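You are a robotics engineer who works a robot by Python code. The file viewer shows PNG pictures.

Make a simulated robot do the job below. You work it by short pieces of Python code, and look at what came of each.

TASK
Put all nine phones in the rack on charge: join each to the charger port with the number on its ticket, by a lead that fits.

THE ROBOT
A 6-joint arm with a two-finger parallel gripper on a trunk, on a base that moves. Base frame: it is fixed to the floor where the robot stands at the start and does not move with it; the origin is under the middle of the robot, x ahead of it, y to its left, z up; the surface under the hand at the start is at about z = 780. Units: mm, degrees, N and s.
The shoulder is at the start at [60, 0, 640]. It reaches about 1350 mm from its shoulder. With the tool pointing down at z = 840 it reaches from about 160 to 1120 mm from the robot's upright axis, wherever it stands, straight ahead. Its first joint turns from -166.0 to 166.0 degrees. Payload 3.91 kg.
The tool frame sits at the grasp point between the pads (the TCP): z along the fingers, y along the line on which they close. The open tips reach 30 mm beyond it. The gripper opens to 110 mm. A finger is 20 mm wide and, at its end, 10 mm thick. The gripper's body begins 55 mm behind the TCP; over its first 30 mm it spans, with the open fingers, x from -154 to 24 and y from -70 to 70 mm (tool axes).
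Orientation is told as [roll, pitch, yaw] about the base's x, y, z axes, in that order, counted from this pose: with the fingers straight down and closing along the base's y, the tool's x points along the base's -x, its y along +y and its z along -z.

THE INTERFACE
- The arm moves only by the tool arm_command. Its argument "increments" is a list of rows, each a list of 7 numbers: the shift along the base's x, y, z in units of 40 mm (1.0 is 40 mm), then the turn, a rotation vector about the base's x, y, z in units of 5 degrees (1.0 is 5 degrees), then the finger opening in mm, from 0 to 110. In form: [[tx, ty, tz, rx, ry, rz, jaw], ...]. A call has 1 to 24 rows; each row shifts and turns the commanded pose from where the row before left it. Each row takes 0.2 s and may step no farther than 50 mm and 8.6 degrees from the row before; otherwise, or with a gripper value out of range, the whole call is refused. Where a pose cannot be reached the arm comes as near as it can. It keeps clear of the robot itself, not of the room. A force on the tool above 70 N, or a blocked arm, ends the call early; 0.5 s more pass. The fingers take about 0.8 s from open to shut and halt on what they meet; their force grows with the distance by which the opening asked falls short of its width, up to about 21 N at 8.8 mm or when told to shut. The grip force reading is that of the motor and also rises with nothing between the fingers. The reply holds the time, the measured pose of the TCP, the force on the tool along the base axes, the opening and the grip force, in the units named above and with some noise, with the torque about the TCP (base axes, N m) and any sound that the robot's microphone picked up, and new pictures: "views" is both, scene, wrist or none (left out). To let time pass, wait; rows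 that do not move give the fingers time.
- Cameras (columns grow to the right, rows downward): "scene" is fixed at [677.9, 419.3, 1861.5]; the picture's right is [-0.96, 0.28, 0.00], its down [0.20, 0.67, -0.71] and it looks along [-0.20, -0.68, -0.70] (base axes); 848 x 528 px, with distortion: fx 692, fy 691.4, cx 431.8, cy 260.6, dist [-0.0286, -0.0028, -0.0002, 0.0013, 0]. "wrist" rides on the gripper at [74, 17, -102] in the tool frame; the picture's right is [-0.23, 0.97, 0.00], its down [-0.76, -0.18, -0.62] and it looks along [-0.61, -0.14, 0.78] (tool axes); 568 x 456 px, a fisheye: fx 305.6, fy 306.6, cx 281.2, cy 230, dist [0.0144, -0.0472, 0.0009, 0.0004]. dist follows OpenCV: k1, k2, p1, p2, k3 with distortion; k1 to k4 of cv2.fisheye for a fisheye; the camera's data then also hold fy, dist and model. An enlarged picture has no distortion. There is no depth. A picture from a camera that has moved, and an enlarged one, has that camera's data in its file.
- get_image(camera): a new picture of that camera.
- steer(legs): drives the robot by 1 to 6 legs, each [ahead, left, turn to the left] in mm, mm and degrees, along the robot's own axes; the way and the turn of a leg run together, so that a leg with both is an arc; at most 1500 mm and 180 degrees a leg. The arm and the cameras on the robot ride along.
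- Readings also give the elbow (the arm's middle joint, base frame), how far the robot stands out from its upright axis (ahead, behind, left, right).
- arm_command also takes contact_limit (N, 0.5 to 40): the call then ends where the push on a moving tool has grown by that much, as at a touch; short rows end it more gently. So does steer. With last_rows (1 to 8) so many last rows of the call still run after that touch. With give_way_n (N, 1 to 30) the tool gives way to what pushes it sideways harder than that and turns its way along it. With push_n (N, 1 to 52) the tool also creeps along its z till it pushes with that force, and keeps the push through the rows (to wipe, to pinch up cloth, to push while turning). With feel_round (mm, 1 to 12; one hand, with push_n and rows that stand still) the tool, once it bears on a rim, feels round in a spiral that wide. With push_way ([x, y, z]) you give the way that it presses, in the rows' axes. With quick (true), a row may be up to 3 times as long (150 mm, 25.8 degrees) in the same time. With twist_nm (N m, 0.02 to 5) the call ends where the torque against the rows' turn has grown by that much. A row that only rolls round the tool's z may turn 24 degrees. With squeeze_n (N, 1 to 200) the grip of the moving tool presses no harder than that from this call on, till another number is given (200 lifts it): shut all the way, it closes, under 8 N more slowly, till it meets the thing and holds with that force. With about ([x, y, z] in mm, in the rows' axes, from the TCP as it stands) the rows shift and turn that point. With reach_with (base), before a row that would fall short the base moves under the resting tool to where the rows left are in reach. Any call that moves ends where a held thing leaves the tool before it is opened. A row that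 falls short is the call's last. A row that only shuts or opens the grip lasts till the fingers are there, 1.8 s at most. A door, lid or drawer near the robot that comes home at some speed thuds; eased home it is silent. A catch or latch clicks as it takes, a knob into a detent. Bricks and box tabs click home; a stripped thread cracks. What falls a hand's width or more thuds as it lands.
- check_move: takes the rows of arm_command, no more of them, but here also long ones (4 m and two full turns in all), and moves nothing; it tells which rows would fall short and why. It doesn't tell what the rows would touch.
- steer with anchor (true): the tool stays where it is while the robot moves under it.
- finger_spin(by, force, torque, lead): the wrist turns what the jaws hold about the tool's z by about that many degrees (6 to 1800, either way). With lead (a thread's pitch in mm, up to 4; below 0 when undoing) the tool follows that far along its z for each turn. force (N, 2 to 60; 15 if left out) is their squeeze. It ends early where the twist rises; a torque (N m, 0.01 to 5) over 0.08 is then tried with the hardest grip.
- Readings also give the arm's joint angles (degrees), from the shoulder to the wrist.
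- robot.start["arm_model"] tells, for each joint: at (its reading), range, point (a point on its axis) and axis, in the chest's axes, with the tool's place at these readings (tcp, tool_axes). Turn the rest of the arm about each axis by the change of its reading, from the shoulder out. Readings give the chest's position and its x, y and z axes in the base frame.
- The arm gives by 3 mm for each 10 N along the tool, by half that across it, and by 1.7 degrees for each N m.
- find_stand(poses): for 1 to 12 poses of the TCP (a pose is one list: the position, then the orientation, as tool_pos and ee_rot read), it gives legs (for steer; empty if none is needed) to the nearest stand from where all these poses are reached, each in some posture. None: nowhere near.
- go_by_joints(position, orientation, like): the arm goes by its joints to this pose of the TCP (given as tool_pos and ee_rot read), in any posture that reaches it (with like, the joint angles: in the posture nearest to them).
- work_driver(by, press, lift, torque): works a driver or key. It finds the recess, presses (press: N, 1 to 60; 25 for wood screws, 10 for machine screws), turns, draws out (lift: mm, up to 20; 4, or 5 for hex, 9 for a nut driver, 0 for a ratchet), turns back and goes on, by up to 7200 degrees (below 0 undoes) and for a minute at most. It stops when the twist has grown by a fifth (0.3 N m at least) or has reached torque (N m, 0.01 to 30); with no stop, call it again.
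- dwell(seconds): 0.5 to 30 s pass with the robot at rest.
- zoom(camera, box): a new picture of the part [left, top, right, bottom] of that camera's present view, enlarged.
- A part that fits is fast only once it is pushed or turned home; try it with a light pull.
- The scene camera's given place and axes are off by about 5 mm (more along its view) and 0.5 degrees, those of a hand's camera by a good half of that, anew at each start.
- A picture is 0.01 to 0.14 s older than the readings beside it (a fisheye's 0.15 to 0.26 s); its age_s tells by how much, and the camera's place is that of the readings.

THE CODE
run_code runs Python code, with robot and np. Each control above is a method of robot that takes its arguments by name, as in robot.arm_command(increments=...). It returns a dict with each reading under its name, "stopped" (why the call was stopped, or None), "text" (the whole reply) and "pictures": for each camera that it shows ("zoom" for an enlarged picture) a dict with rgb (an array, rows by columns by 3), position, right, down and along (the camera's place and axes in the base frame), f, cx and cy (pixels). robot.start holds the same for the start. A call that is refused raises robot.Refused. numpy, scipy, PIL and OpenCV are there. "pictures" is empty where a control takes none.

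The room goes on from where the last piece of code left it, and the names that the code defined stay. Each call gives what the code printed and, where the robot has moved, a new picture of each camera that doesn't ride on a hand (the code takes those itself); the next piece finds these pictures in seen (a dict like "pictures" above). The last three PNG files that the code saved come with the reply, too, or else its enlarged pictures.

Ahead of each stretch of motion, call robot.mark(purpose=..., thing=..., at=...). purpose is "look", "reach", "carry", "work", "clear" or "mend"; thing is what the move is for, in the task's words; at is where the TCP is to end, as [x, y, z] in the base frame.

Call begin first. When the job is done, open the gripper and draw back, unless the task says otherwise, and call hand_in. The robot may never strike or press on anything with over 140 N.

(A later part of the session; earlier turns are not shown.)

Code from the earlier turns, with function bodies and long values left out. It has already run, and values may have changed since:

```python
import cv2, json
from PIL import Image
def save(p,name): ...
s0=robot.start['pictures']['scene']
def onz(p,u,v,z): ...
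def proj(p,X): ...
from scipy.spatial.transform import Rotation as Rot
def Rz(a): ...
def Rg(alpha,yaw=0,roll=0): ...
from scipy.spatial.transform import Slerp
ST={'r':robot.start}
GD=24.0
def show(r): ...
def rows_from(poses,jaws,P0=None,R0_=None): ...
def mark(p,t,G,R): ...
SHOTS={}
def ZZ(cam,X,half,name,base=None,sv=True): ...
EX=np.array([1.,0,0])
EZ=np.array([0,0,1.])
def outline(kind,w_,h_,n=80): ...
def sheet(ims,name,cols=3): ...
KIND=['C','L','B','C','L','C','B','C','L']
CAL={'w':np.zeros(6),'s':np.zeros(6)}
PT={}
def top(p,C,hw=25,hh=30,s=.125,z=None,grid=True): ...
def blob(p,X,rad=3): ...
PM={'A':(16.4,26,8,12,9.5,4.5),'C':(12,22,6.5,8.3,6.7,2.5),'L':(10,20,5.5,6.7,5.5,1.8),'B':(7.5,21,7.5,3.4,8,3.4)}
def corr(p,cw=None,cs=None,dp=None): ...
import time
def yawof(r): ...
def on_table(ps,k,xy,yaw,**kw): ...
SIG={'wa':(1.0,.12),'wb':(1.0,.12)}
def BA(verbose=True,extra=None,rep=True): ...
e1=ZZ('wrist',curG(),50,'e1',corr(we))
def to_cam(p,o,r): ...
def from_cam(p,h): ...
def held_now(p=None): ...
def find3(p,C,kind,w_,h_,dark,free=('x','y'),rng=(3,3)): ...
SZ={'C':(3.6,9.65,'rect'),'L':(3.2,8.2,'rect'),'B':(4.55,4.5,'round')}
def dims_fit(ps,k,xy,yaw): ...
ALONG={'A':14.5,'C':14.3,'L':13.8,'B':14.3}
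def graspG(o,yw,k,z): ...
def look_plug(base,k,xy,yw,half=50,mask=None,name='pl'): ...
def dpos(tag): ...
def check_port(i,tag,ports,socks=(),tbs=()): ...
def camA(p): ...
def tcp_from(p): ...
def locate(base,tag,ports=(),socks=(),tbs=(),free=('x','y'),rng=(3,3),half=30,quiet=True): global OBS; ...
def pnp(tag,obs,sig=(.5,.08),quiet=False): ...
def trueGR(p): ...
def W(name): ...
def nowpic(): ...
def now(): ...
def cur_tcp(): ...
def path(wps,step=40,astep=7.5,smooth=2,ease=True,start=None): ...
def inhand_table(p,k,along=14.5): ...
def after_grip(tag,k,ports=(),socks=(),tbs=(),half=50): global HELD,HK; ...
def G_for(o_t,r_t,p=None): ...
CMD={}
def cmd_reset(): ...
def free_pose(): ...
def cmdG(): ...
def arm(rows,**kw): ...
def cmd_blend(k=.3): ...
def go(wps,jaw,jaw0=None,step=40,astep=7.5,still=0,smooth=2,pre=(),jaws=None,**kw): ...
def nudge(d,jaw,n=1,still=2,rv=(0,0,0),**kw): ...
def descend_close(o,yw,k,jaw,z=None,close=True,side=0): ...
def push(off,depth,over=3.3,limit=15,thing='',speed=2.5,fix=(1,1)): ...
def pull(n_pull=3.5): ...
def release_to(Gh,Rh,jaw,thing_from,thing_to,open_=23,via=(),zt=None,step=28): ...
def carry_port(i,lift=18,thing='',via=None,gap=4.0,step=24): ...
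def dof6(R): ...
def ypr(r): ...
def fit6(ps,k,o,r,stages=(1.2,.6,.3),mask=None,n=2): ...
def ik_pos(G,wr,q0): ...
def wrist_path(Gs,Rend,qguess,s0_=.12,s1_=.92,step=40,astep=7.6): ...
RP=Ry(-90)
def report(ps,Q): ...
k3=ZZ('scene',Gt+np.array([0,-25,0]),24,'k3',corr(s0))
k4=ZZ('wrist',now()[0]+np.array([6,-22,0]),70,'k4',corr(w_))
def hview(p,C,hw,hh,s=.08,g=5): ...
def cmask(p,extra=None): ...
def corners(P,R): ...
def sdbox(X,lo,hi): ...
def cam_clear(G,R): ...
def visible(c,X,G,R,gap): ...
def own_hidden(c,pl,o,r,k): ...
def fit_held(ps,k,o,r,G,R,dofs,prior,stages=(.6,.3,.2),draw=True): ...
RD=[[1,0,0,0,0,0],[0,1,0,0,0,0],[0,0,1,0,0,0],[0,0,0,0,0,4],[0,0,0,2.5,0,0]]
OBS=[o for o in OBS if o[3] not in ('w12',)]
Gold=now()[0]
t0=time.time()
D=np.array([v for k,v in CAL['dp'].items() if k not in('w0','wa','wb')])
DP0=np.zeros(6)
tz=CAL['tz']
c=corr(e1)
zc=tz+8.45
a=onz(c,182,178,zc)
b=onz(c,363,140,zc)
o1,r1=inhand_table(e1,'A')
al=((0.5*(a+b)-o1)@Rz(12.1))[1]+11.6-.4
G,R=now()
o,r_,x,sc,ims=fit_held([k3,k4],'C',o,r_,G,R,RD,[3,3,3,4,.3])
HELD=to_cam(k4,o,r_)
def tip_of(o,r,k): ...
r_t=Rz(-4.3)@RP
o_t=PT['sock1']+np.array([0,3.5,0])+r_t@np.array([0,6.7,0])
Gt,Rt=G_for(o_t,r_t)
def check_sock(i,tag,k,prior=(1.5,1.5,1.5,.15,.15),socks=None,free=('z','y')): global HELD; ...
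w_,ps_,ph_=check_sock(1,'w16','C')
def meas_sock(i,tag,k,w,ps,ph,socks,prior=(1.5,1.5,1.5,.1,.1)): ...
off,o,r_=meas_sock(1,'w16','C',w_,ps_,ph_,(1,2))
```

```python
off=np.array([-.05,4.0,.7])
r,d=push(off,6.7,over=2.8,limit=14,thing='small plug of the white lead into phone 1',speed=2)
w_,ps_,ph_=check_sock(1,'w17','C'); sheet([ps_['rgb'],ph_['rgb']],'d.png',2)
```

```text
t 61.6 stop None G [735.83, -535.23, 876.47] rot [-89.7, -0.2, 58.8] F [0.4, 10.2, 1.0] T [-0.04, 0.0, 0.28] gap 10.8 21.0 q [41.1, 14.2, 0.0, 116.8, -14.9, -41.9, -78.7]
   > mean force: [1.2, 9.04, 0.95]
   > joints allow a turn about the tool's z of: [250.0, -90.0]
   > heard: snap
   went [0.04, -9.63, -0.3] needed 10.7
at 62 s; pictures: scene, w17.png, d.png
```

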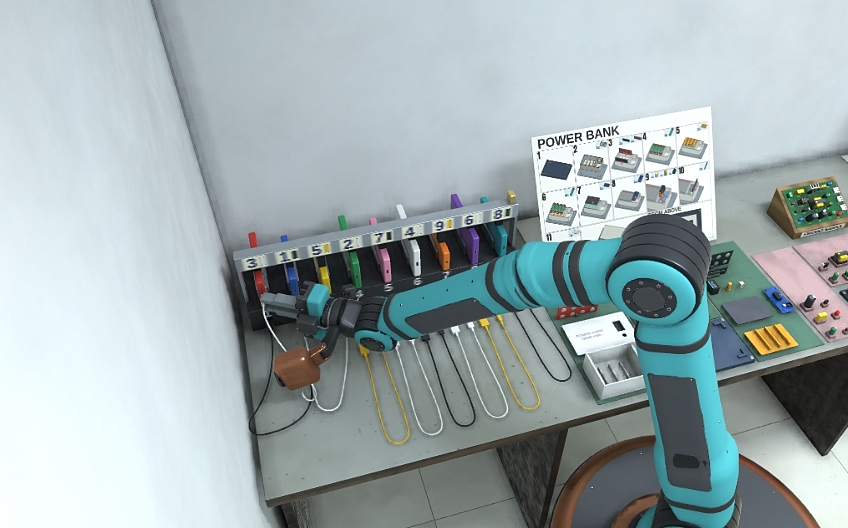

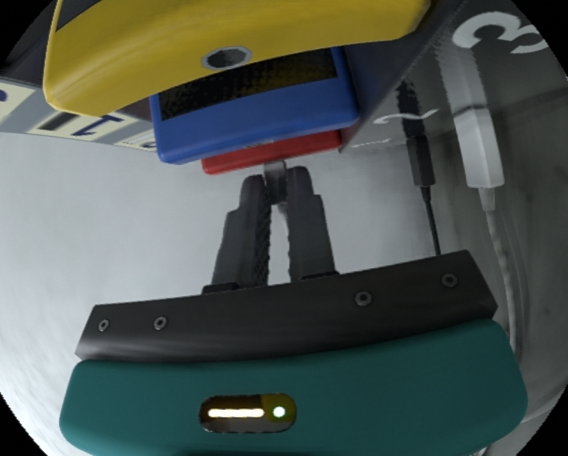

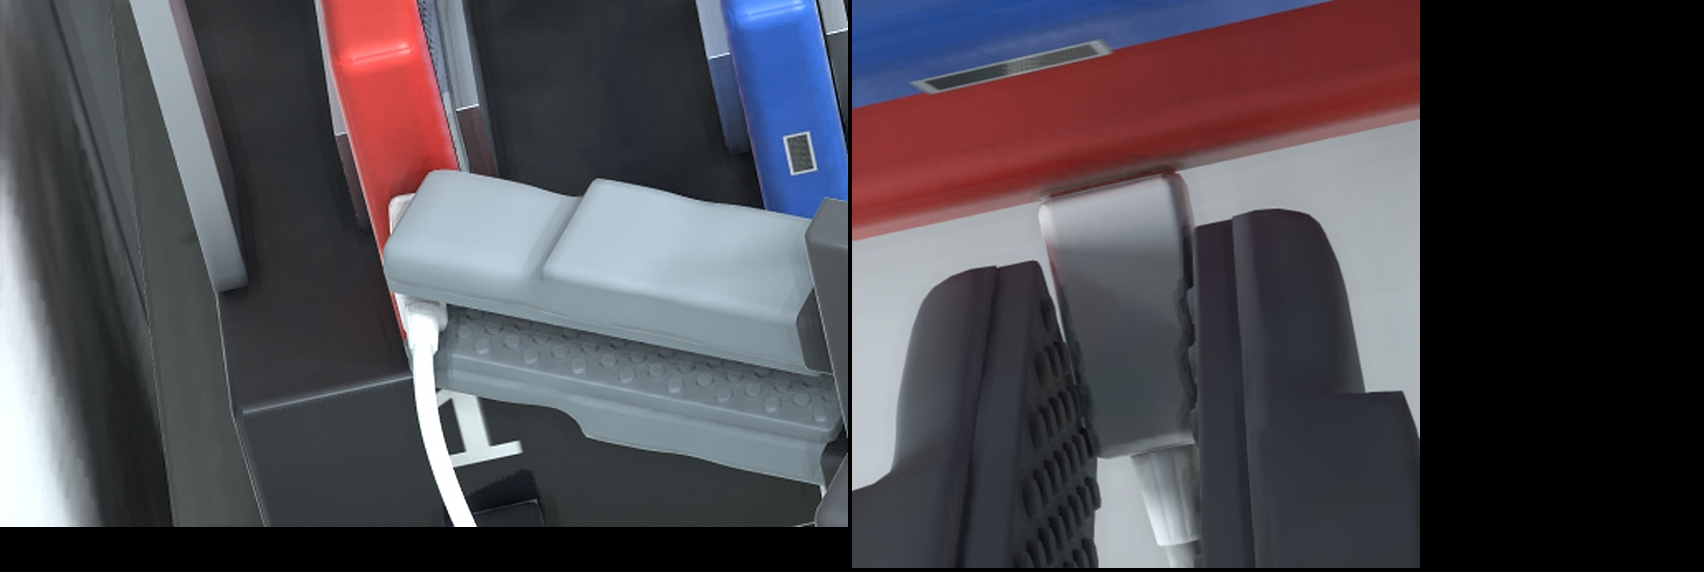

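```python
r=pull(3)
sc1=ZZ('scene',[680,-430,800],60,'sc1',corr(s0))
w_=W('w18'); k6=ZZ('wrist',[690,-455,785],40,'k6',corr(w_)); k6['tag']='w18'
k7=ZZ('wrist',[600,-520,785],100,'k7',corr(w_)); k7['tag']='w18'
```

```text
t 62.5 stop None G [735.96, -535.14, 876.46] rot [-89.9, 0.0, 58.5] F [3.2, -0.6, 3.6] T [-0.06, -0.07, 0.11] gap 10.8 21.1 q [40.9, 14.2, 0.0, 116.9, -13.9, -42.0, -79.5]
   > mean force: [2.86, 0.44, 3.37]
   > joints allow a turn about the tool's z of: [250.0, -90.0]
   moved [-1.35, -0.58, -0.7]
at 63 s; pictures: scene, w18.png, k6.png, k7.png
```

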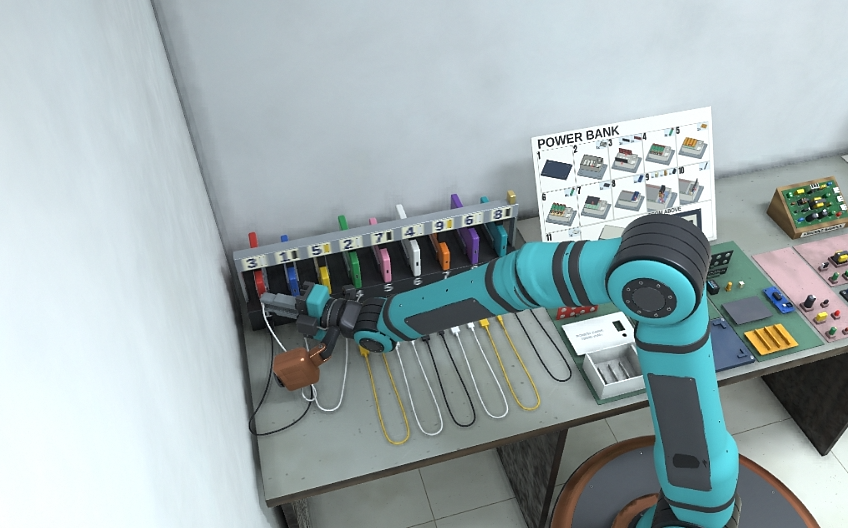

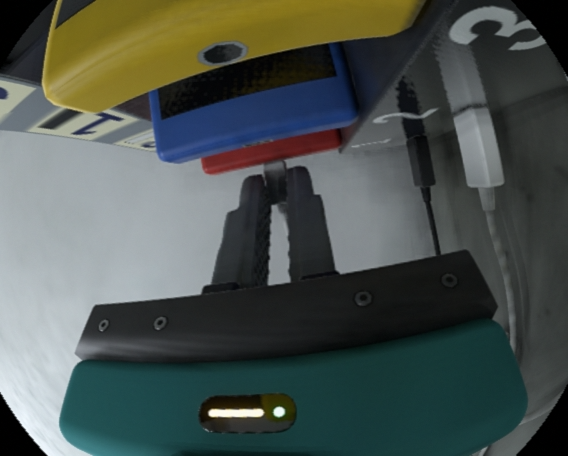

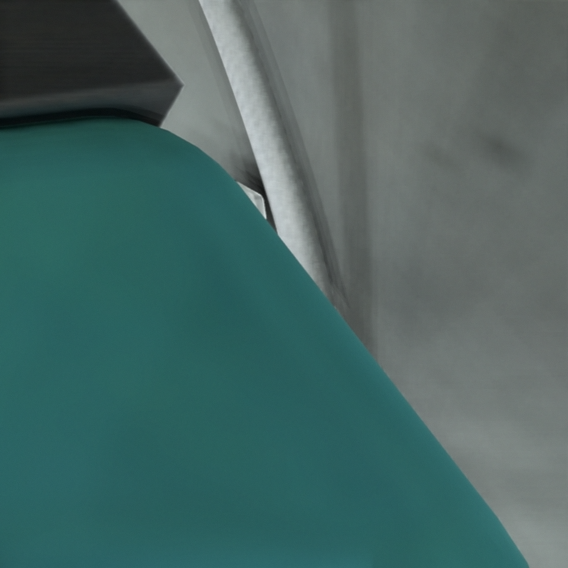

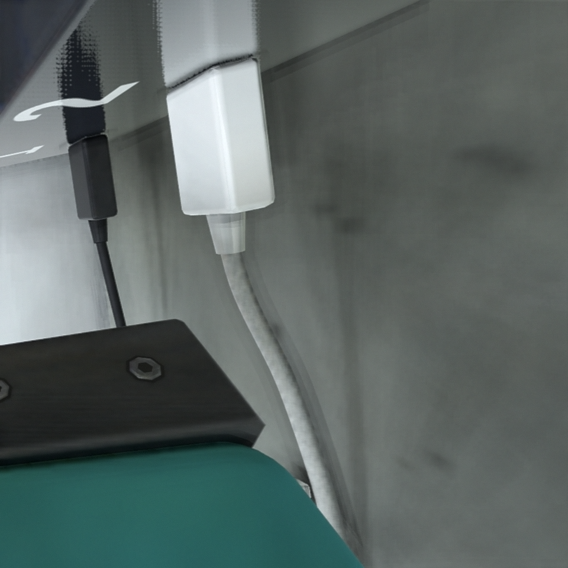

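```python
r=nudge([0,1.4,0],0,still=2)
AS=29.0
def zt_of(a): return CAL['tz']+10*np.sin(np.radians(a))+6*np.cos(np.radians(a))
ALONG.update(C=15.3,L=14.3,B=14.5)
def report(ps,Q,pre=''):
    for (p,r),q in zip(ps,Q):
        c=corners(p,r); cc=cam_clear(p+GD*r[:,2],r); print(p+GD*r[:,2],q,'low',c[:,2].min().round(),'maxx',c[:,0].max().round(),'miny',c[:,1].min().round(),'cam',min(cc.values()))
G=cmdG(); R=CMD['R']; Gh=np.array([688,-440,858.]); Rh=Rg(AS,4)
ps,Q=wrist_path([G-R[:,2]*30+np.array([0,2,0]),np.array([695,-480,888.]),np.array([689,-450,890.]),Gh],Rh,[30,15,0,98,-27,55,-110],s0_=.15,s1_=.9,step=28)
report(ps,Q); rows=[[0,0,0,0,0,0,19]]+rows_from(ps,[19]*len(ps),*free_pose()); print(robot.check_move(increments=rows)['text'])
```

```text
t 63.2 stop None G [736.1, -535.05, 876.36] rot [-89.9, -0.1, 58.2] F [1.6, -4.7, 2.8] T [-0.12, -0.08, -0.05] gap 10.8 21.3 q [40.8, 14.2, 0.0, 116.9, -13.3, -42.0, -80.0]
   > mean force: [1.45, -4.64, 3.1]
   > joints allow a turn about the tool's z of: [250.0, -90.0]
   moved [0.34, -0.05, 0.31]
[ 722.8 -524.7  873.6] [ 40.9  12.7   0.  118.8 -13.3 -42.  -80. ] low 819.0 maxx 730.0 miny -504.0 cam 14.4
[ 711.4 -514.5  874.9] [ 40.7  10.1   0.  119.3 -14.6 -34.4 -82.2] low 824.0 maxx 720.0 miny -493.0 cam 26.0
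[ 706.5 -506.3  877.6] [ 40.1   8.1   0.  118.5 -16.  -25.4 -84.7] low 828.0 maxx 715.0 miny -485.0 cam 34.4
[ 703.2 -498.8  880.6] [ 39.3   6.7   0.  117.2 -17.5 -16.5 -87.3] low 834.0 maxx 712.0 miny -478.0 cam 44.5
[ 700.2 -492.   883.3] [ 38.4   5.6   0.  115.5 -19.   -7.6 -89.8] low 839.0 maxx 709.0 miny -471.0 cam 56.0
[ 697.5 -485.5  885.6] [ 37.3   5.    0.  113.6 -20.4   1.2 -92.3] low 846.0 maxx 706.0 miny -466.0 cam 70.6
[ 695.3 -478.9  887.3] [ 36.1   4.9   0.  111.5 -21.9   9.8 -94.8] low 852.0 maxx 703.0 miny -460.0 cam 87.2
[ 693.5 -472.2  888.4] [ 34.8   5.1   0.  109.2 -23.3  18.3 -97.2] low 859.0 maxx 701.0 miny -454.0 cam 104.6
[ 692.  -465.1  889. ] [ 33.4   5.7   0.  106.8 -24.6  26.7 -99.6] low 867.0 maxx 709.0 miny -447.0 cam 122.1
[ 690.6 -457.9  889.1] [  31.9    6.6    0.   104.3  -26.    34.9 -101.9] low 875.0 maxx 716.0 miny -441.0 cam 139.2
[ 689.5 -451.9  886.8] [  30.5    7.9    0.   101.8  -27.3   42.9 -104.2] low 877.0 maxx 724.0 miny -436.0 cam 153.5
[ 688.7 -447.3  881. ] [  29.3    9.7    0.    99.4  -28.6   50.4 -106.3] low 875.0 maxx 732.0 miny -432.0 cam 154.9
[ 688.3 -443.4  868.8] [  28.3   11.8    0.    97.6  -29.6   56.9 -108.2] low 869.0 maxx 741.0 miny -429.0 cam 147.6
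[ 688. -440.  858.] [  28.1   12.2    0.    98.2  -29.6   56.9 -108.2] low 859.0 maxx 742.0 miny -427.0 cam 140.8
every row is in reach
at 63 s; pictures: scene
```

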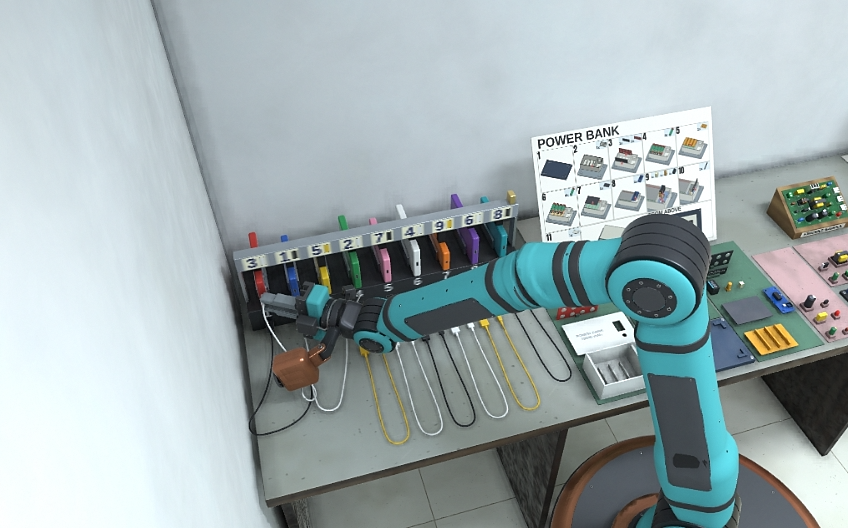

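```python
def run_split(rows,k,m1,m2):
    """first k rows under one mark, the rest under the next"""
    robot.mark(**m1); r=arm(rows[:k]); robot.mark(**m2); r=arm(rows[k:]); show(r); return r
def M(p,t,G,R): return dict(purpose=p,thing=t,at=[float(v) for v in np.array(G)-GD*R[:,2]])
r=run_split(rows+[[0,0,0,0,0,0,19]]*2,3,M('clear','small plug of the white lead in phone 1',ps[1][0]+GD*ps[1][1][:,2],ps[1][1]),M('reach','small plug of the black lead for phone 2',[688,-443,789],Rh))
w_=W('w19'); ims=locate(w_,'w19',(4,5),(2,3),['tb8','tb7','tb2'],free=('x','z'),rng=(2.5,6)); cmd_blend()
k6=ZZ('wrist',[680,-455,790],90,'k6',corr(w_)); k6['tag']='w19'
sc1=ZZ('scene',[680,-450,800],60,'sc1',corr(s0))
```

```text
t 68.3 stop None G [685.69, -439.17, 859.39] rot [0.2, 28.9, 94.3] F [-0.3, 0.1, -0.2] T [-0.03, -0.03, 0.01] gap 18.8 0.0 q [28.0, 11.8, 0.0, 98.6, -29.5, 56.7, -108.6]
   > mean force: [0.59, 0.18, -0.2]
   > joints allow a turn about the tool's z of: [280.0, -60.0]
pnp [0.2, -0.55, 1.15, -0.11, -0.04, -0.2] sd [0.27, 0.42, 0.36] res {'tb7': 0.6, 'tb2': 0.7, 'port4': 0.9, 'port5': 0.8}
   true-cmd [-1.18, 0.4, 1.03] [-0.11, 0.19, 0.07]
at 68 s; pictures: scene, w19.png, k6.png, sc1.png
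```

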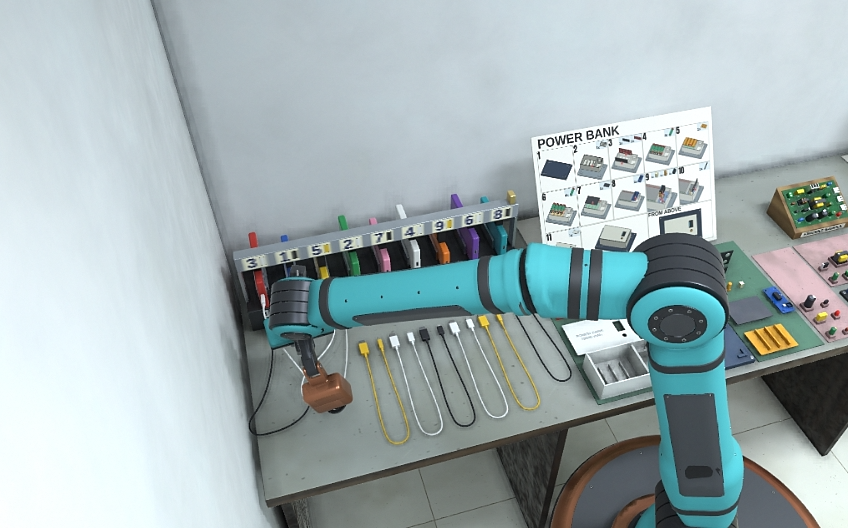

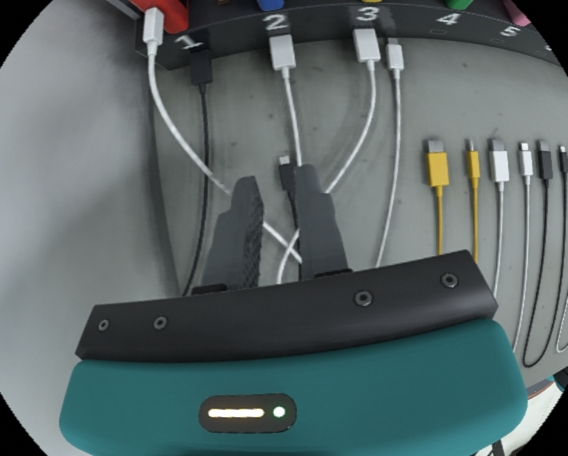

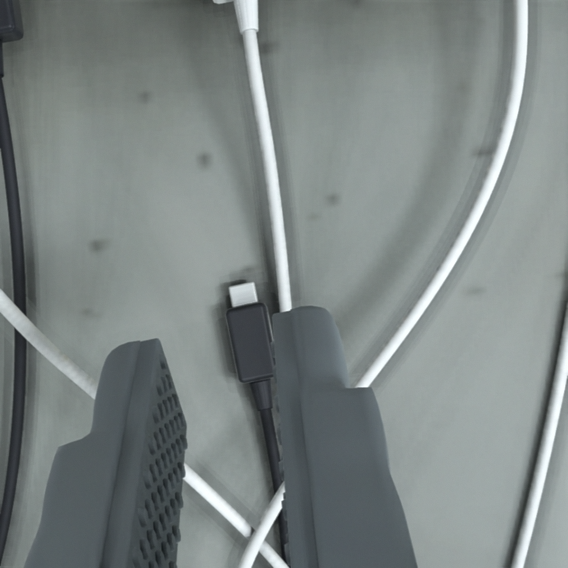

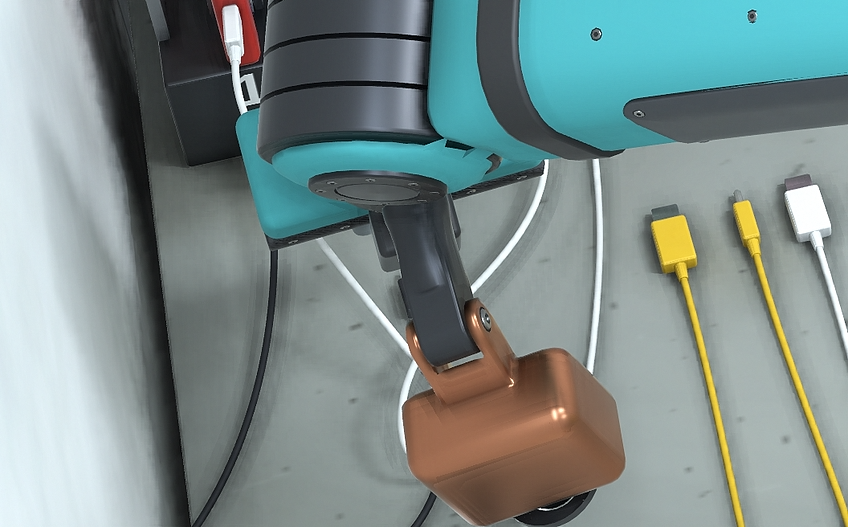

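```python
p,o,yw=look_plug(w_,'L',(688.5,-458),4,half=40,mask=lambda q:(q[:,1]<3)|(q[:,0]>0))
a=top(k6,[685,-455,783],45,60,.15); Image.fromarray(a).save('d.png')
def curve3(pa,uva,pb,uvb):
    """points of a cable in picture a, matched to a polyline in picture b"""
    ca,cb=corr(pa),corr(pb); uvb=np.array(uvb,float); t=np.linspace(0,len(uvb)-1,200); B=np.c_[np.interp(t,range(len(uvb)),uvb[:,0]),np.interp(t,range(len(uvb)),uvb[:,1])]; out=[]
    for u,v in uva:
        zs=np.arange(779,880,.25); X=np.array([onz(ca,u,v,z) for z in zs]); d=np.linalg.norm(proj(cb,X)[:,None]-B[None],axis=2).min(1); out.append(np.r_[X[d.argmin()],d.min()])
    return np.array(out)
print('cable3',curve3(k6,[(251,45),(260,100),(270,160),(278,230),(284,290)],k7,[(232,255),(245,300),(280,365),(305,430),(322,490),(345,540)]))
print('s2 cable',curve3(k6,[(5,305),(50,352),(90,390),(195,482),(240,522)],sc1,[(240,110),(322,240),(360,292),(410,355)]))
print('A2 cable',curve3(k6,[(515,100),(485,195),(430,295),(370,375),(278,500),(248,555)],sc1,[(545,165),(535,210),(505,255),(475,285),(412,368),(403,410)]))
```

```text
plug [688.39, -457.69, 782.09] 0.2 8.2
cable3 [[ 678.1 -516.   796.5    0.7]
 [ 677.5 -504.2  794.2    0.5]
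 [ 677.  -491.1  790.2    0.6]
 [ 677.1 -474.8  786.8    0.4]
 [ 677.5 -460.1  783.2    0.6]]
s2 cable [[ 727.8 -460.4  850.2    0.2]
 [ 723.4 -450.7  841.5    0.5]
 [ 718.6 -442.   833.5    0.3]
 [ 702.8 -416.5  811.     0.2]
 [ 694.6 -403.4  800.2    0.3]]
A2 cable [[ 618.8 -495.   794.2    0.1]
 [ 626.7 -475.2  791.8    0.2]
 [ 641.8 -453.5  793.5    0.5]
 [ 658.3 -436.1  796.5    0.4]
 [ 684.5 -407.6  798.     0.7]
 [ 693.5 -395.   801.5    0.7]]
at 68 s; pictures: d.png
```

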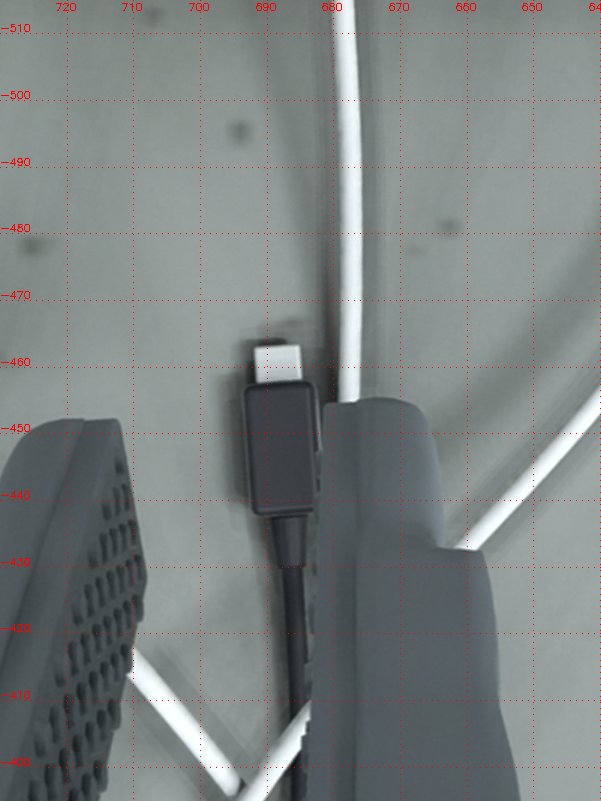

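```python
yw=3.5; Rh=Rg(AS,yw); z0=zt_of(AS)
ps=path([([690.5,-468,835],Rh),([692,-473.5,803],Rh),([692,-473.5,z0+1.8],Rh)],step=18,smooth=1,start=(cmdG(),CMD['R']))
js=list(np.interp(np.arange(len(ps)),[0,2],[10,2]))
g=np.array([689.2,-473.5,z0+1.2]); ps+=[(g-GD*Rh[:,2],Rh)]*4; js+=[16]*4
r=arm(rows_from(ps,js,*free_pose())); show(r); print(now()[0]-g)
w_=W('w20'); ims=locate(w_,'w20',(4,5),(2,3),['tb10','tb2','tb3'],free=('x','z'),rng=(2.5,6)); cmd_blend()
k6=ZZ('wrist',[686,-462,785],60,'k6',corr(w_)); k6['tag']='w20'
```

```text
t 70.4 stop None G [687.75, -473.41, 790.51] rot [0.0, 29.0, 93.7] F [0.0, 0.3, 0.1] T [-0.02, 0.0, 0.02] gap 15.9 0.1 q [30.4, 15.7, 0.0, 100.8, -31.4, 50.4, -106.4]
   > mean force: [-0.08, 0.08, 0.25]
   > joints allow a turn about the tool's z of: [280.0, -60.0]
[-1.3 -0.7 -1. ]
pnp [0.02, 0.17, -0.26, 0.02, 0.04, 0.05] sd [0.2, 0.24, 0.3] res {'tb10': 4.4, 'tb2': 1.3, 'port4': 0.3, 'port5': 0.2}
   true-cmd [-1.42, -0.43, -1.32] [-0.12, 0.02, 0.12]
at 70 s; pictures: scene, w20.png, k6.png
```

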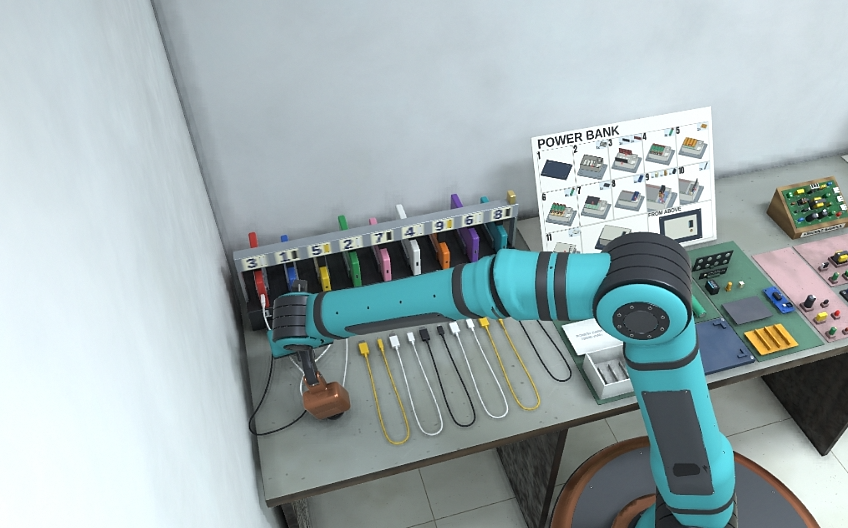

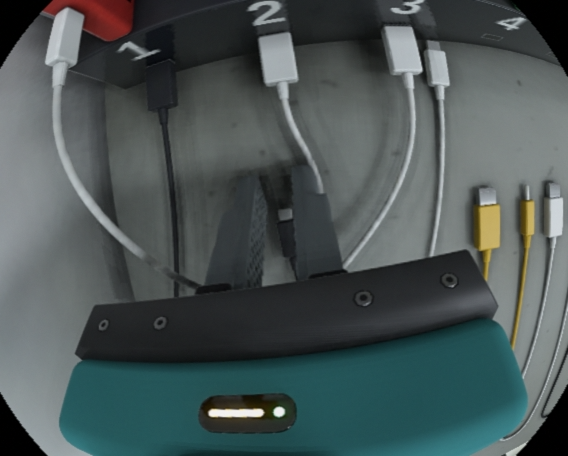

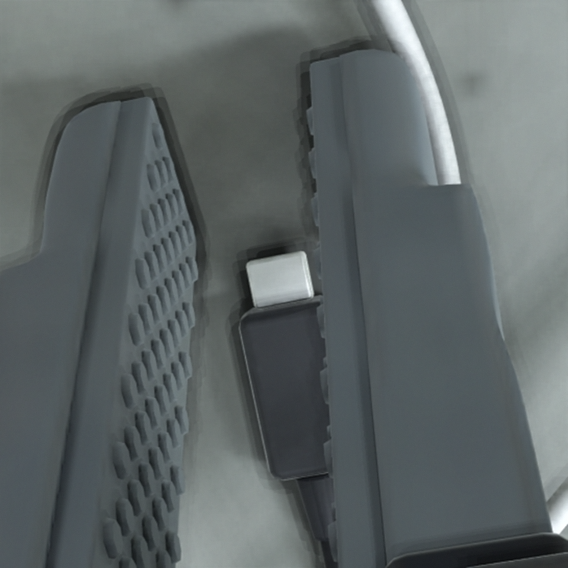

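```python
OBS=[x for x in OBS if not(x[3]=='w20' and x[1]=='tb10')]
o,yw,sc=on_table([k6],'L',(688.2,-457.7),4,stages=(1,.5,.25),mask=lambda q:(q[:,1]<1)|(q[:,0]>1)); print(o,yw,sc,(now()[0]-o)@Rz(yw))
def slide_close(o,yw,k,jaw,alpha=AS,n=4,dz=-.3):
    G,R=cmdG(),CMD['R']; Gt=graspG(o,yw,k,zt_of(alpha)+dz); Rt=Rg(alpha,yw); sl=Slerp([0,1],Rot.from_matrix([R,Rt])); ps=[]
    for a in (.15,.45,.75,.93,1):
        r_=sl(a).as_matrix(); g=G+(Gt-G)*a; g[2]=G[2]+(Gt[2]-G[2])*a**3; ps.append((g-GD*r_[:,2],r_))
    r=arm(rows_from(ps,[jaw]*len(ps),*free_pose())+[[0,0,0,0,0,0,jaw]]+[[0]*7]*3); show(r); print('   off target',(now()[0]-Gt).round(2).tolist()); return r
r=slide_close(o,float(np.clip(yw,2,6)),'L',16)
w_=after_grip('w21','L',(4,5),(),['tb2','tb3','tb1'],half=44)
```

```text
[ 687.2 -459.7  782.1] 2.352727433517113 6.7422423 [  0.  -14.3   6.8]
t 72.8 stop None G [686.58, -445.15, 789.97] rot [0.1, 28.8, 92.6] F [-0.6, -0.4, -1.0] T [0.0, 0.0, 0.0] gap 10.1 20.7 q [28.3, 14.6, 0.0, 102.4, -31.9, 51.8, -103.2]
   > mean force: [-0.38, 0.06, 0.32]
   > joints allow a turn about the tool's z of: [270.0, -70.0]
   off target [-0.39, -0.16, 0.21]
pnp [0.49, 0.21, 0.13, 0.01, 0.02, 0.03] sd [0.21, 0.25, 0.29] res {'tb2': 0.5, 'tb1': 0.3, 'port4': 0.3, 'port5': 0.3}
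on table [687.29, -459.8, 782.09] yaw 2.8 tool yaw 2.4 sc 9.5 G-o [0.06, 14.53, 6.93]
HELD [-3.68, -33.3, 156.22]
at 73 s; pictures: scene, w21.png, d.png
```

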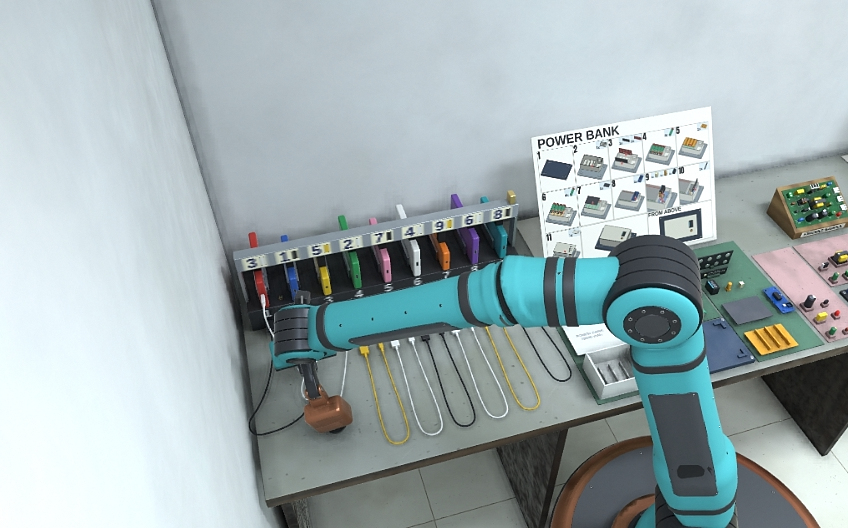

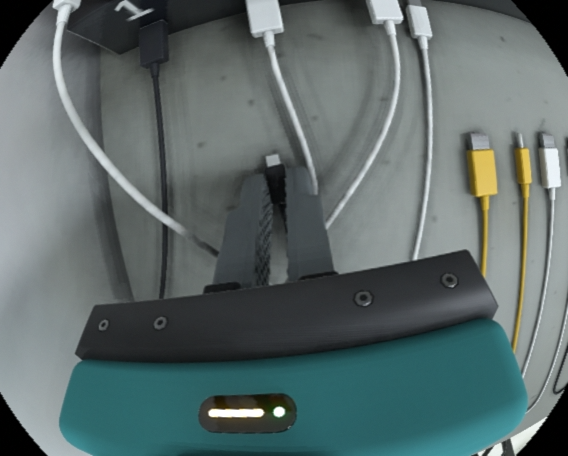

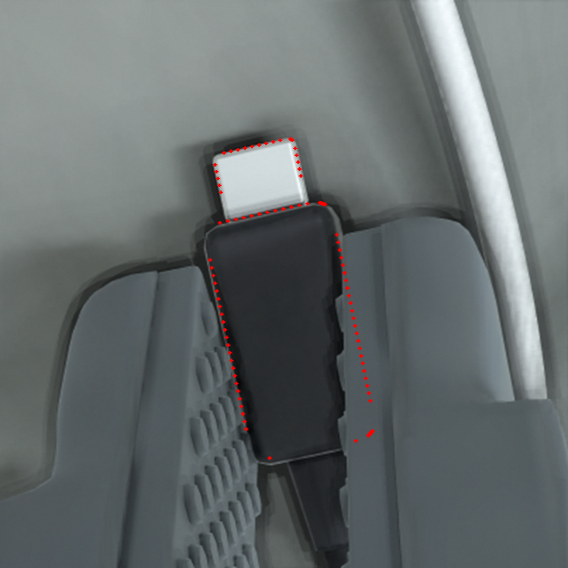

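```python
def plan_phone(i,k,skew=-3.4,gap=4.5,lift=80,via=None,s0_=.3,s1_=.88,verbose=False):
    r_t=Rz(skew)@RP; o_t=PT[f'sock{i}']+np.array([0,gap,0])+r_t@np.array([0,PM[k][4],0]); Gt,Rt=G_for(o_t,r_t); G=cmdG()
    a=G+(Gt-G)*.12; a[2]=G[2]+lift; a[1]=max(a[1],-495)
    f=(741-Gt[0])/500; qg=[42+50*f,15-18*f,0,116+22*f,-15-50*f,-44-30*f,-78+25*f]
    ps,Q=wrist_path([a]+list(via or [])+[Gt+np.array([-3,30,3]),Gt+np.array([0,12,0]),Gt],Rt,qg,s0_=s0_,s1_=s1_,step=28)
    lows=[corners(p,r)[:,2].min() for p,r in ps]; cc=[min(cam_clear(p+GD*r[:,2],r).values()) for p,r in ps]
    print('rows',len(ps),'low',np.round(lows).astype(int).tolist(),'cam',np.round(cc).astype(int).tolist(),'seated',cam_clear(Gt-np.array([0,gap+PM[k][4],0]),Rt),'q',Q[-1])
    if verbose: report(ps,Q)
    rows=rows_from(ps,[0]*len(ps),*free_pose()); ck=robot.check_move(increments=rows)['text']; print(ck)
    return rows,Gt,Rt,('every row' in ck and min(lows[1:])>800 and min(cc)>4)
rows,Gt,Rt,ok=plan_phone(2,'L',verbose=True); print(ok)
```

```text
rows 15 low [804, 828, 836, 840, 842, 839, 836, 833, 830, 826, 824, 822, 821, 816, 816] cam [102, 118, 126, 126, 118, 108, 98, 87, 76, 67, 57, 47, 38, 22, 12] seated {'phones': 2.4, 'base': 6.4, 'stand': 345.5} q [ 44.3   9.9   0.  123.  -17.8 -43.9 -76.7]
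[ 686.3 -447.4  805.1] [  28.4   13.7    0.   101.9  -31.9   51.8 -103.2] low 804.0 maxx 739.0 miny -431.0 cam 102.3
[ 685.7 -450.8  832.6] [  28.7   12.3    0.   101.   -31.9   51.8 -103.2] low 828.0 maxx 735.0 miny -433.0 cam 118.4
[ 685.4 -452.3  844.6] [  29.6   10.2    0.   103.   -31.    45.4 -101.4] low 836.0 maxx 728.0 miny -434.0 cam 126.5
[ 685.2 -453.2  852.5] [ 30.7   8.2   0.  105.5 -29.9  38.  -99.4] low 840.0 maxx 719.0 miny -435.0 cam 126.5
[ 685.  -454.4  859.2] [ 31.9   6.5   0.  108.  -28.7  30.4 -97.3] low 842.0 maxx 709.0 miny -436.0 cam 117.8
[ 684.2 -456.7  864. ] [ 33.2   5.1   0.  110.5 -27.6  22.5 -95.1] low 839.0 maxx 699.0 miny -438.0 cam 108.0
[ 683.  -460.2  867.4] [ 34.6   4.1   0.  113.  -26.4  14.4 -92.9] low 836.0 maxx 691.0 miny -442.0 cam 97.5
[ 681.4 -464.8  869.4] [ 36.1   3.5   0.  115.4 -25.2   6.2 -90.6] low 833.0 maxx 688.0 miny -446.0 cam 86.7
[ 679.2 -470.6  870.3] [ 37.5   3.4   0.  117.6 -23.9  -2.3 -88.2] low 830.0 maxx 686.0 miny -451.0 cam 76.0
[ 677.  -476.8  870.9] [ 39.    3.6   0.  119.7 -22.7 -10.9 -85.9] low 826.0 maxx 684.0 miny -457.0 cam 67.1
[ 674.5 -483.4  871.6] [ 40.3   4.3   0.  121.5 -21.4 -19.6 -83.5] low 824.0 maxx 681.0 miny -463.0 cam 56.8
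[ 672.2 -490.7  872.2] [ 41.5   5.3   0.  123.  -20.1 -28.3 -81. ] low 822.0 maxx 679.0 miny -470.0 cam 46.9
[ 670.9 -499.6  872.1] [ 42.6   7.    0.  124.1 -18.8 -37.2 -78.6] low 821.0 maxx 677.0 miny -479.0 cam 37.8
[ 671.8 -516.5  870.6] [ 43.7   9.2   0.  123.8 -17.8 -43.9 -76.7] low 816.0 maxx 678.0 miny -496.0 cam 21.9
[ 672.3 -527.6  870.1] [ 44.3   9.9   0.  123.  -17.8 -43.9 -76.7] low 816.0 maxx 680.0 miny -506.0 cam 12.4
every row is in reach
True
at 73 s; pictures: scene
```

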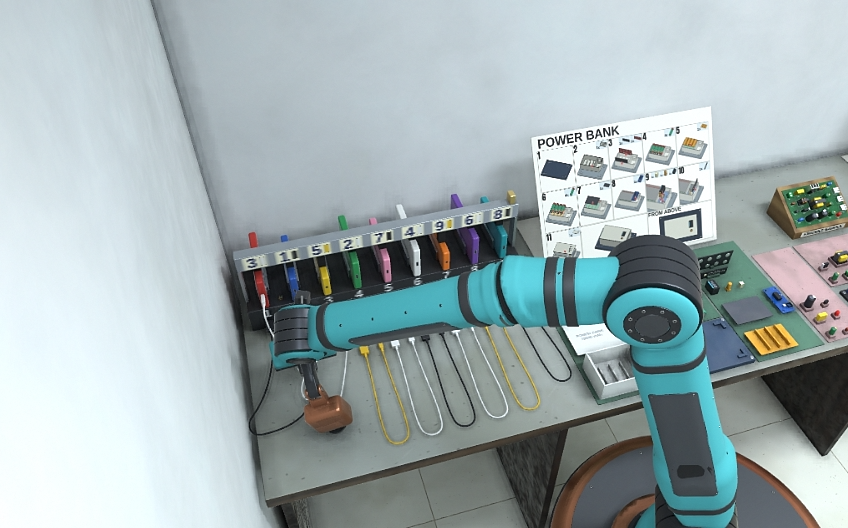

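```python
def ease_end(rows):
    l=np.array(rows[-1],float); a=l.copy(); b=l.copy(); a[:6]*=.7; b[:6]*=.3; return rows[:-1]+[list(a),list(b)]
mark('carry','small plug of the black lead to phone 2',Gt+np.array([0,-10,0]),Rt)
r=arm(ease_end(rows)+[[0]*7]*4); show(r); print(now()[0]-Gt)
w_,ps_,ph_=check_sock(2,'w22','L')
off,o,r_=meas_sock(2,'w22','L',w_,ps_,ph_,(2,3),prior=(1.5,1.5,1.5,.3,.1)); cmd_blend()
```

```text
t 77.0 stop None G [672.05, -527.22, 872.19] rot [-89.5, -0.2, 58.0] F [-0.1, 0.3, -0.3] T [-0.01, -0.01, 0.03] gap 10.1 20.8 q [44.1, 10.0, 0.0, 123.0, -17.6, -44.1, -77.2]
   > mean force: [-0.32, -0.19, 0.19]
   > joints allow a turn about the tool's z of: [250.0, -90.0]
[-0.4  1.5  3.1]
pnp [0.15, -0.39, -1.9, 0.02, 0.01, -0.07] sd [0.46, 0.22, 0.16] res {'sock2': 0.4, 'sock3': 0.4}
pred tip [-0.16, 5.48, 1.19]
tip off [-0.05, 5.61, 1.29] skew z,x,roll [-3.1 -0.4  0.1] [0.1, 0.14, 0.08, 0.04, -0.08] 17.2
   true-cmd [-0.21, 0.96, 1.14] [-0.17, 0.12, 0.12]
at 77 s; pictures: scene, w22.png, d.png
```

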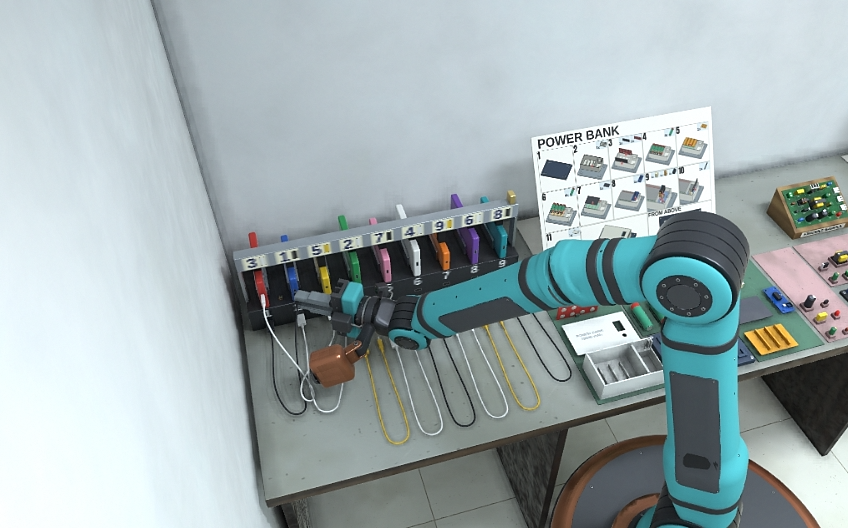

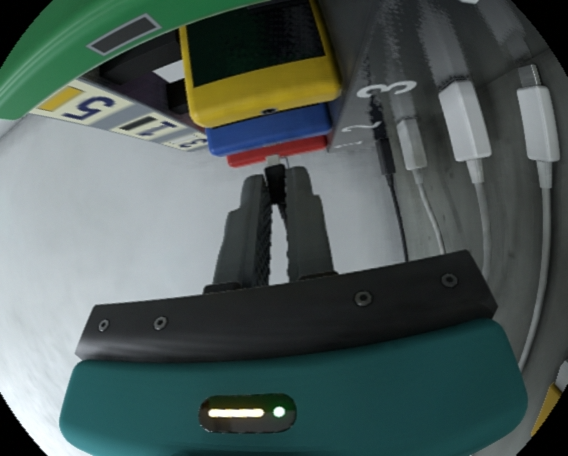

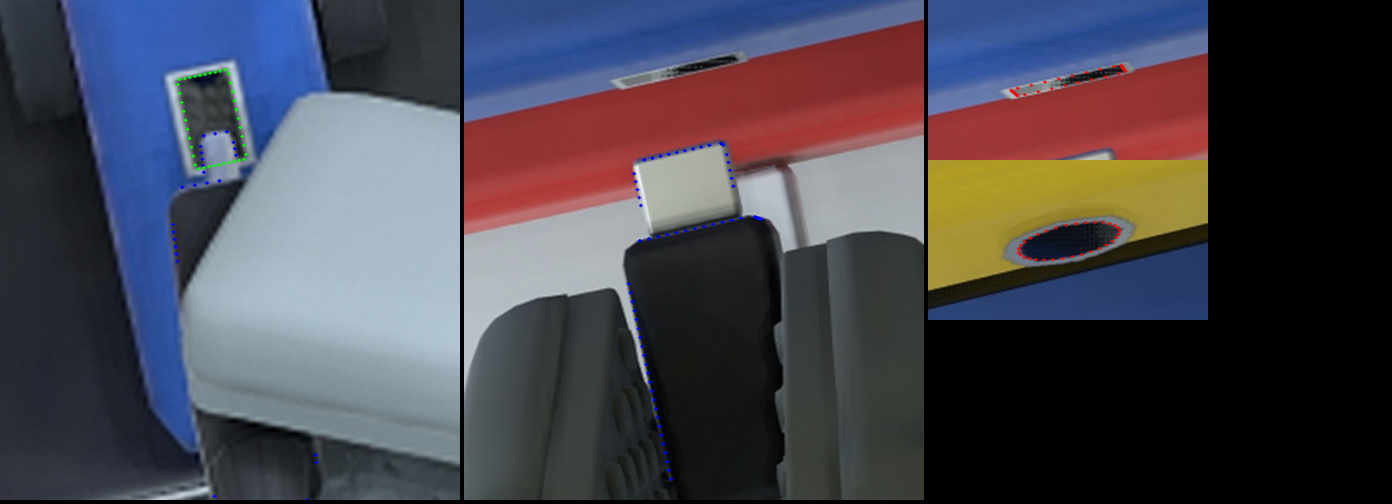

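```python
def close_in(i,k,off,tag,socks,to=2.0,gain=.85):
    mark('work',f'small plug into phone {i}',now()[0]-np.array([off[0],off[1]+PM[k][4],off[2]]),CMD['R'])
    r=nudge([-gain*off[0],-(off[1]-to),-gain*off[2]],0,n=2,still=3)
    w,ps,ph=check_sock(i,tag,k); return meas_sock(i,tag,k,w,ps,ph,socks)
HELD=to_cam(ph_,o,r_)
off,o,r_=close_in(2,'L',off,'w23',(2,3))
```

```text
t 78.1 stop None G [672.17, -531.58, 870.75] rot [-89.4, -0.1, 58.1] F [2.2, -0.2, 0.2] T [0.01, 0.0, 0.04] gap 10.1 20.4 q [44.5, 10.3, 0.0, 122.8, -18.2, -44.2, -76.7]
   > mean force: [1.46, 0.04, 0.18]
   > joints allow a turn about the tool's z of: [250.0, -90.0]
   moved [1.57, -3.97, -0.33]
pnp [-0.25, -0.63, -1.04, 0.0, 0.02, 0.03] sd [0.5, 0.21, 0.16] res {'sock2': 0.6, 'sock3': 0.8}
pred tip [1.31, 1.12, -0.2]
tip off [1.9, 1.15, -0.17] skew z,x,roll [-3.  -0.3  0.1] [0.58, 0.03, 0.02, 0.01, -0.04] 14.2
at 78 s; pictures: scene, w23.png, d.png
```

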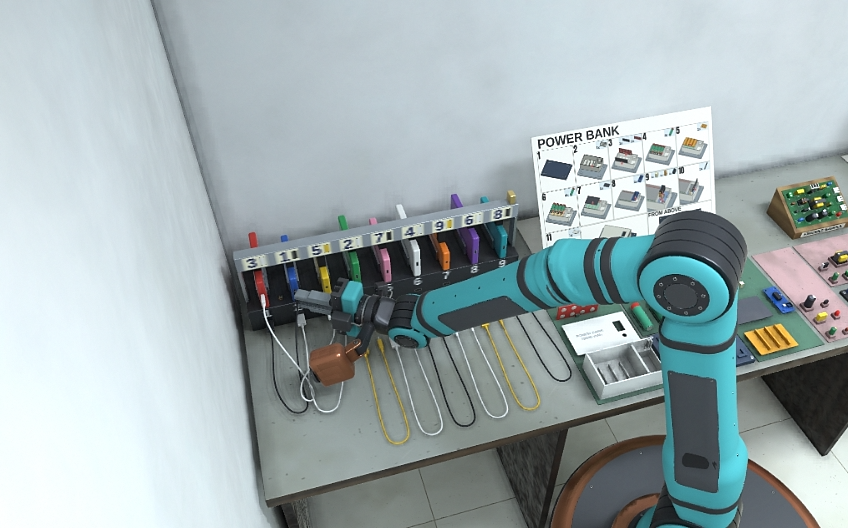

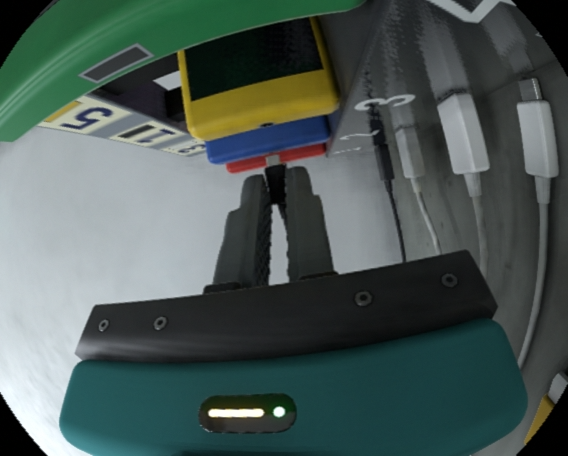

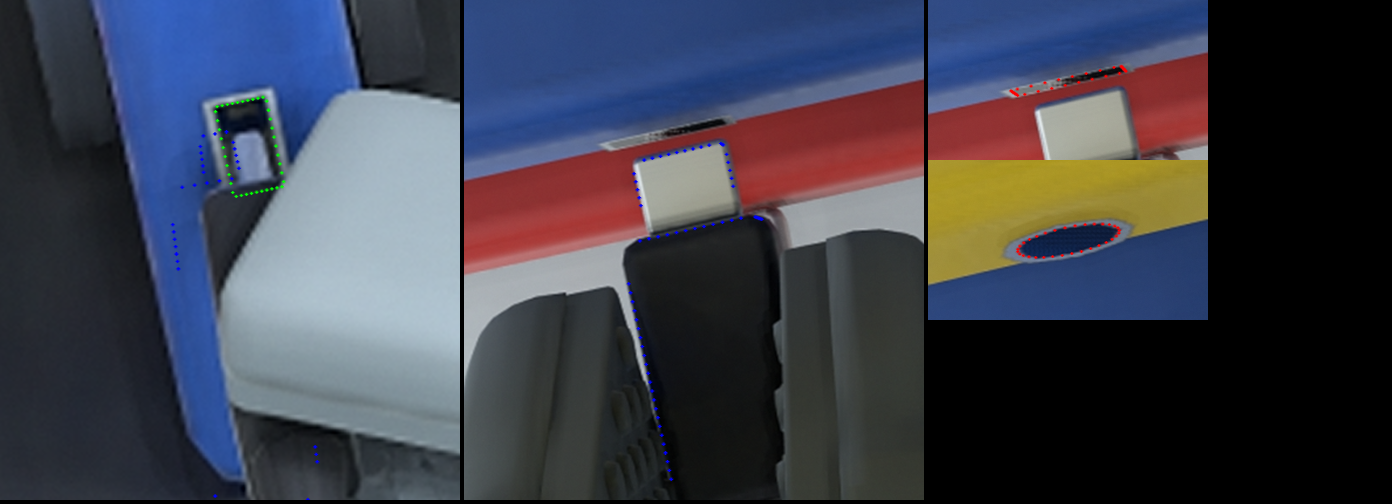

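```python
r,d=push(np.array([0,1.15,-.15]),5.5,over=3.2,limit=14,thing='small plug of the black lead into phone 2',speed=2)
def pull(n_pull=3.5,k=3.0):
    r0=ST['r']; F=np.array(r0.get('mean force',r0['wrist_force']),float)
    return nudge([0,(F[1]+n_pull)/k+.4,0],0,n=1,still=3)
if 'snap' in r['text']: r=pull(3,2.7)
w_,ps_,ph_=check_sock(2,'w24','L'); sheet([ps_['rgb'],ph_['rgb']],'d.png',2)
sc1=ZZ('scene',[600,-430,800],90,'sc1',corr(s0))
```

```text
t 80.1 stop None G [671.86, -537.84, 868.89] rot [-89.5, 0.0, 58.5] F [0.3, 8.3, 1.1] T [-0.03, -0.03, 0.3] gap 10.1 19.7 q [45.2, 10.8, 0.0, 122.2, -19.7, -44.4, -75.6]
   > mean force: [2.69, 7.99, 0.89]
   > joints allow a turn about the tool's z of: [240.0, -90.0]
   > heard: snap
   went [0.02, -7.19, 1.81] needed 6.65
t 81.0 stop None G [671.99, -537.72, 868.89] rot [-89.5, -0.1, 57.7] F [2.1, -5.7, 0.5] T [-0.03, 0.0, -0.1] gap 10.1 20.5 q [44.8, 10.6, 0.0, 122.3, -18.2, -44.1, -76.7]
   > mean force: [2.4, -3.96, 0.23]
   > joints allow a turn about the tool's z of: [250.0, -90.0]
   moved [-0.21, 0.33, -0.17]
at 81 s; pictures: scene, w24.png, d.png, sc1.png
```

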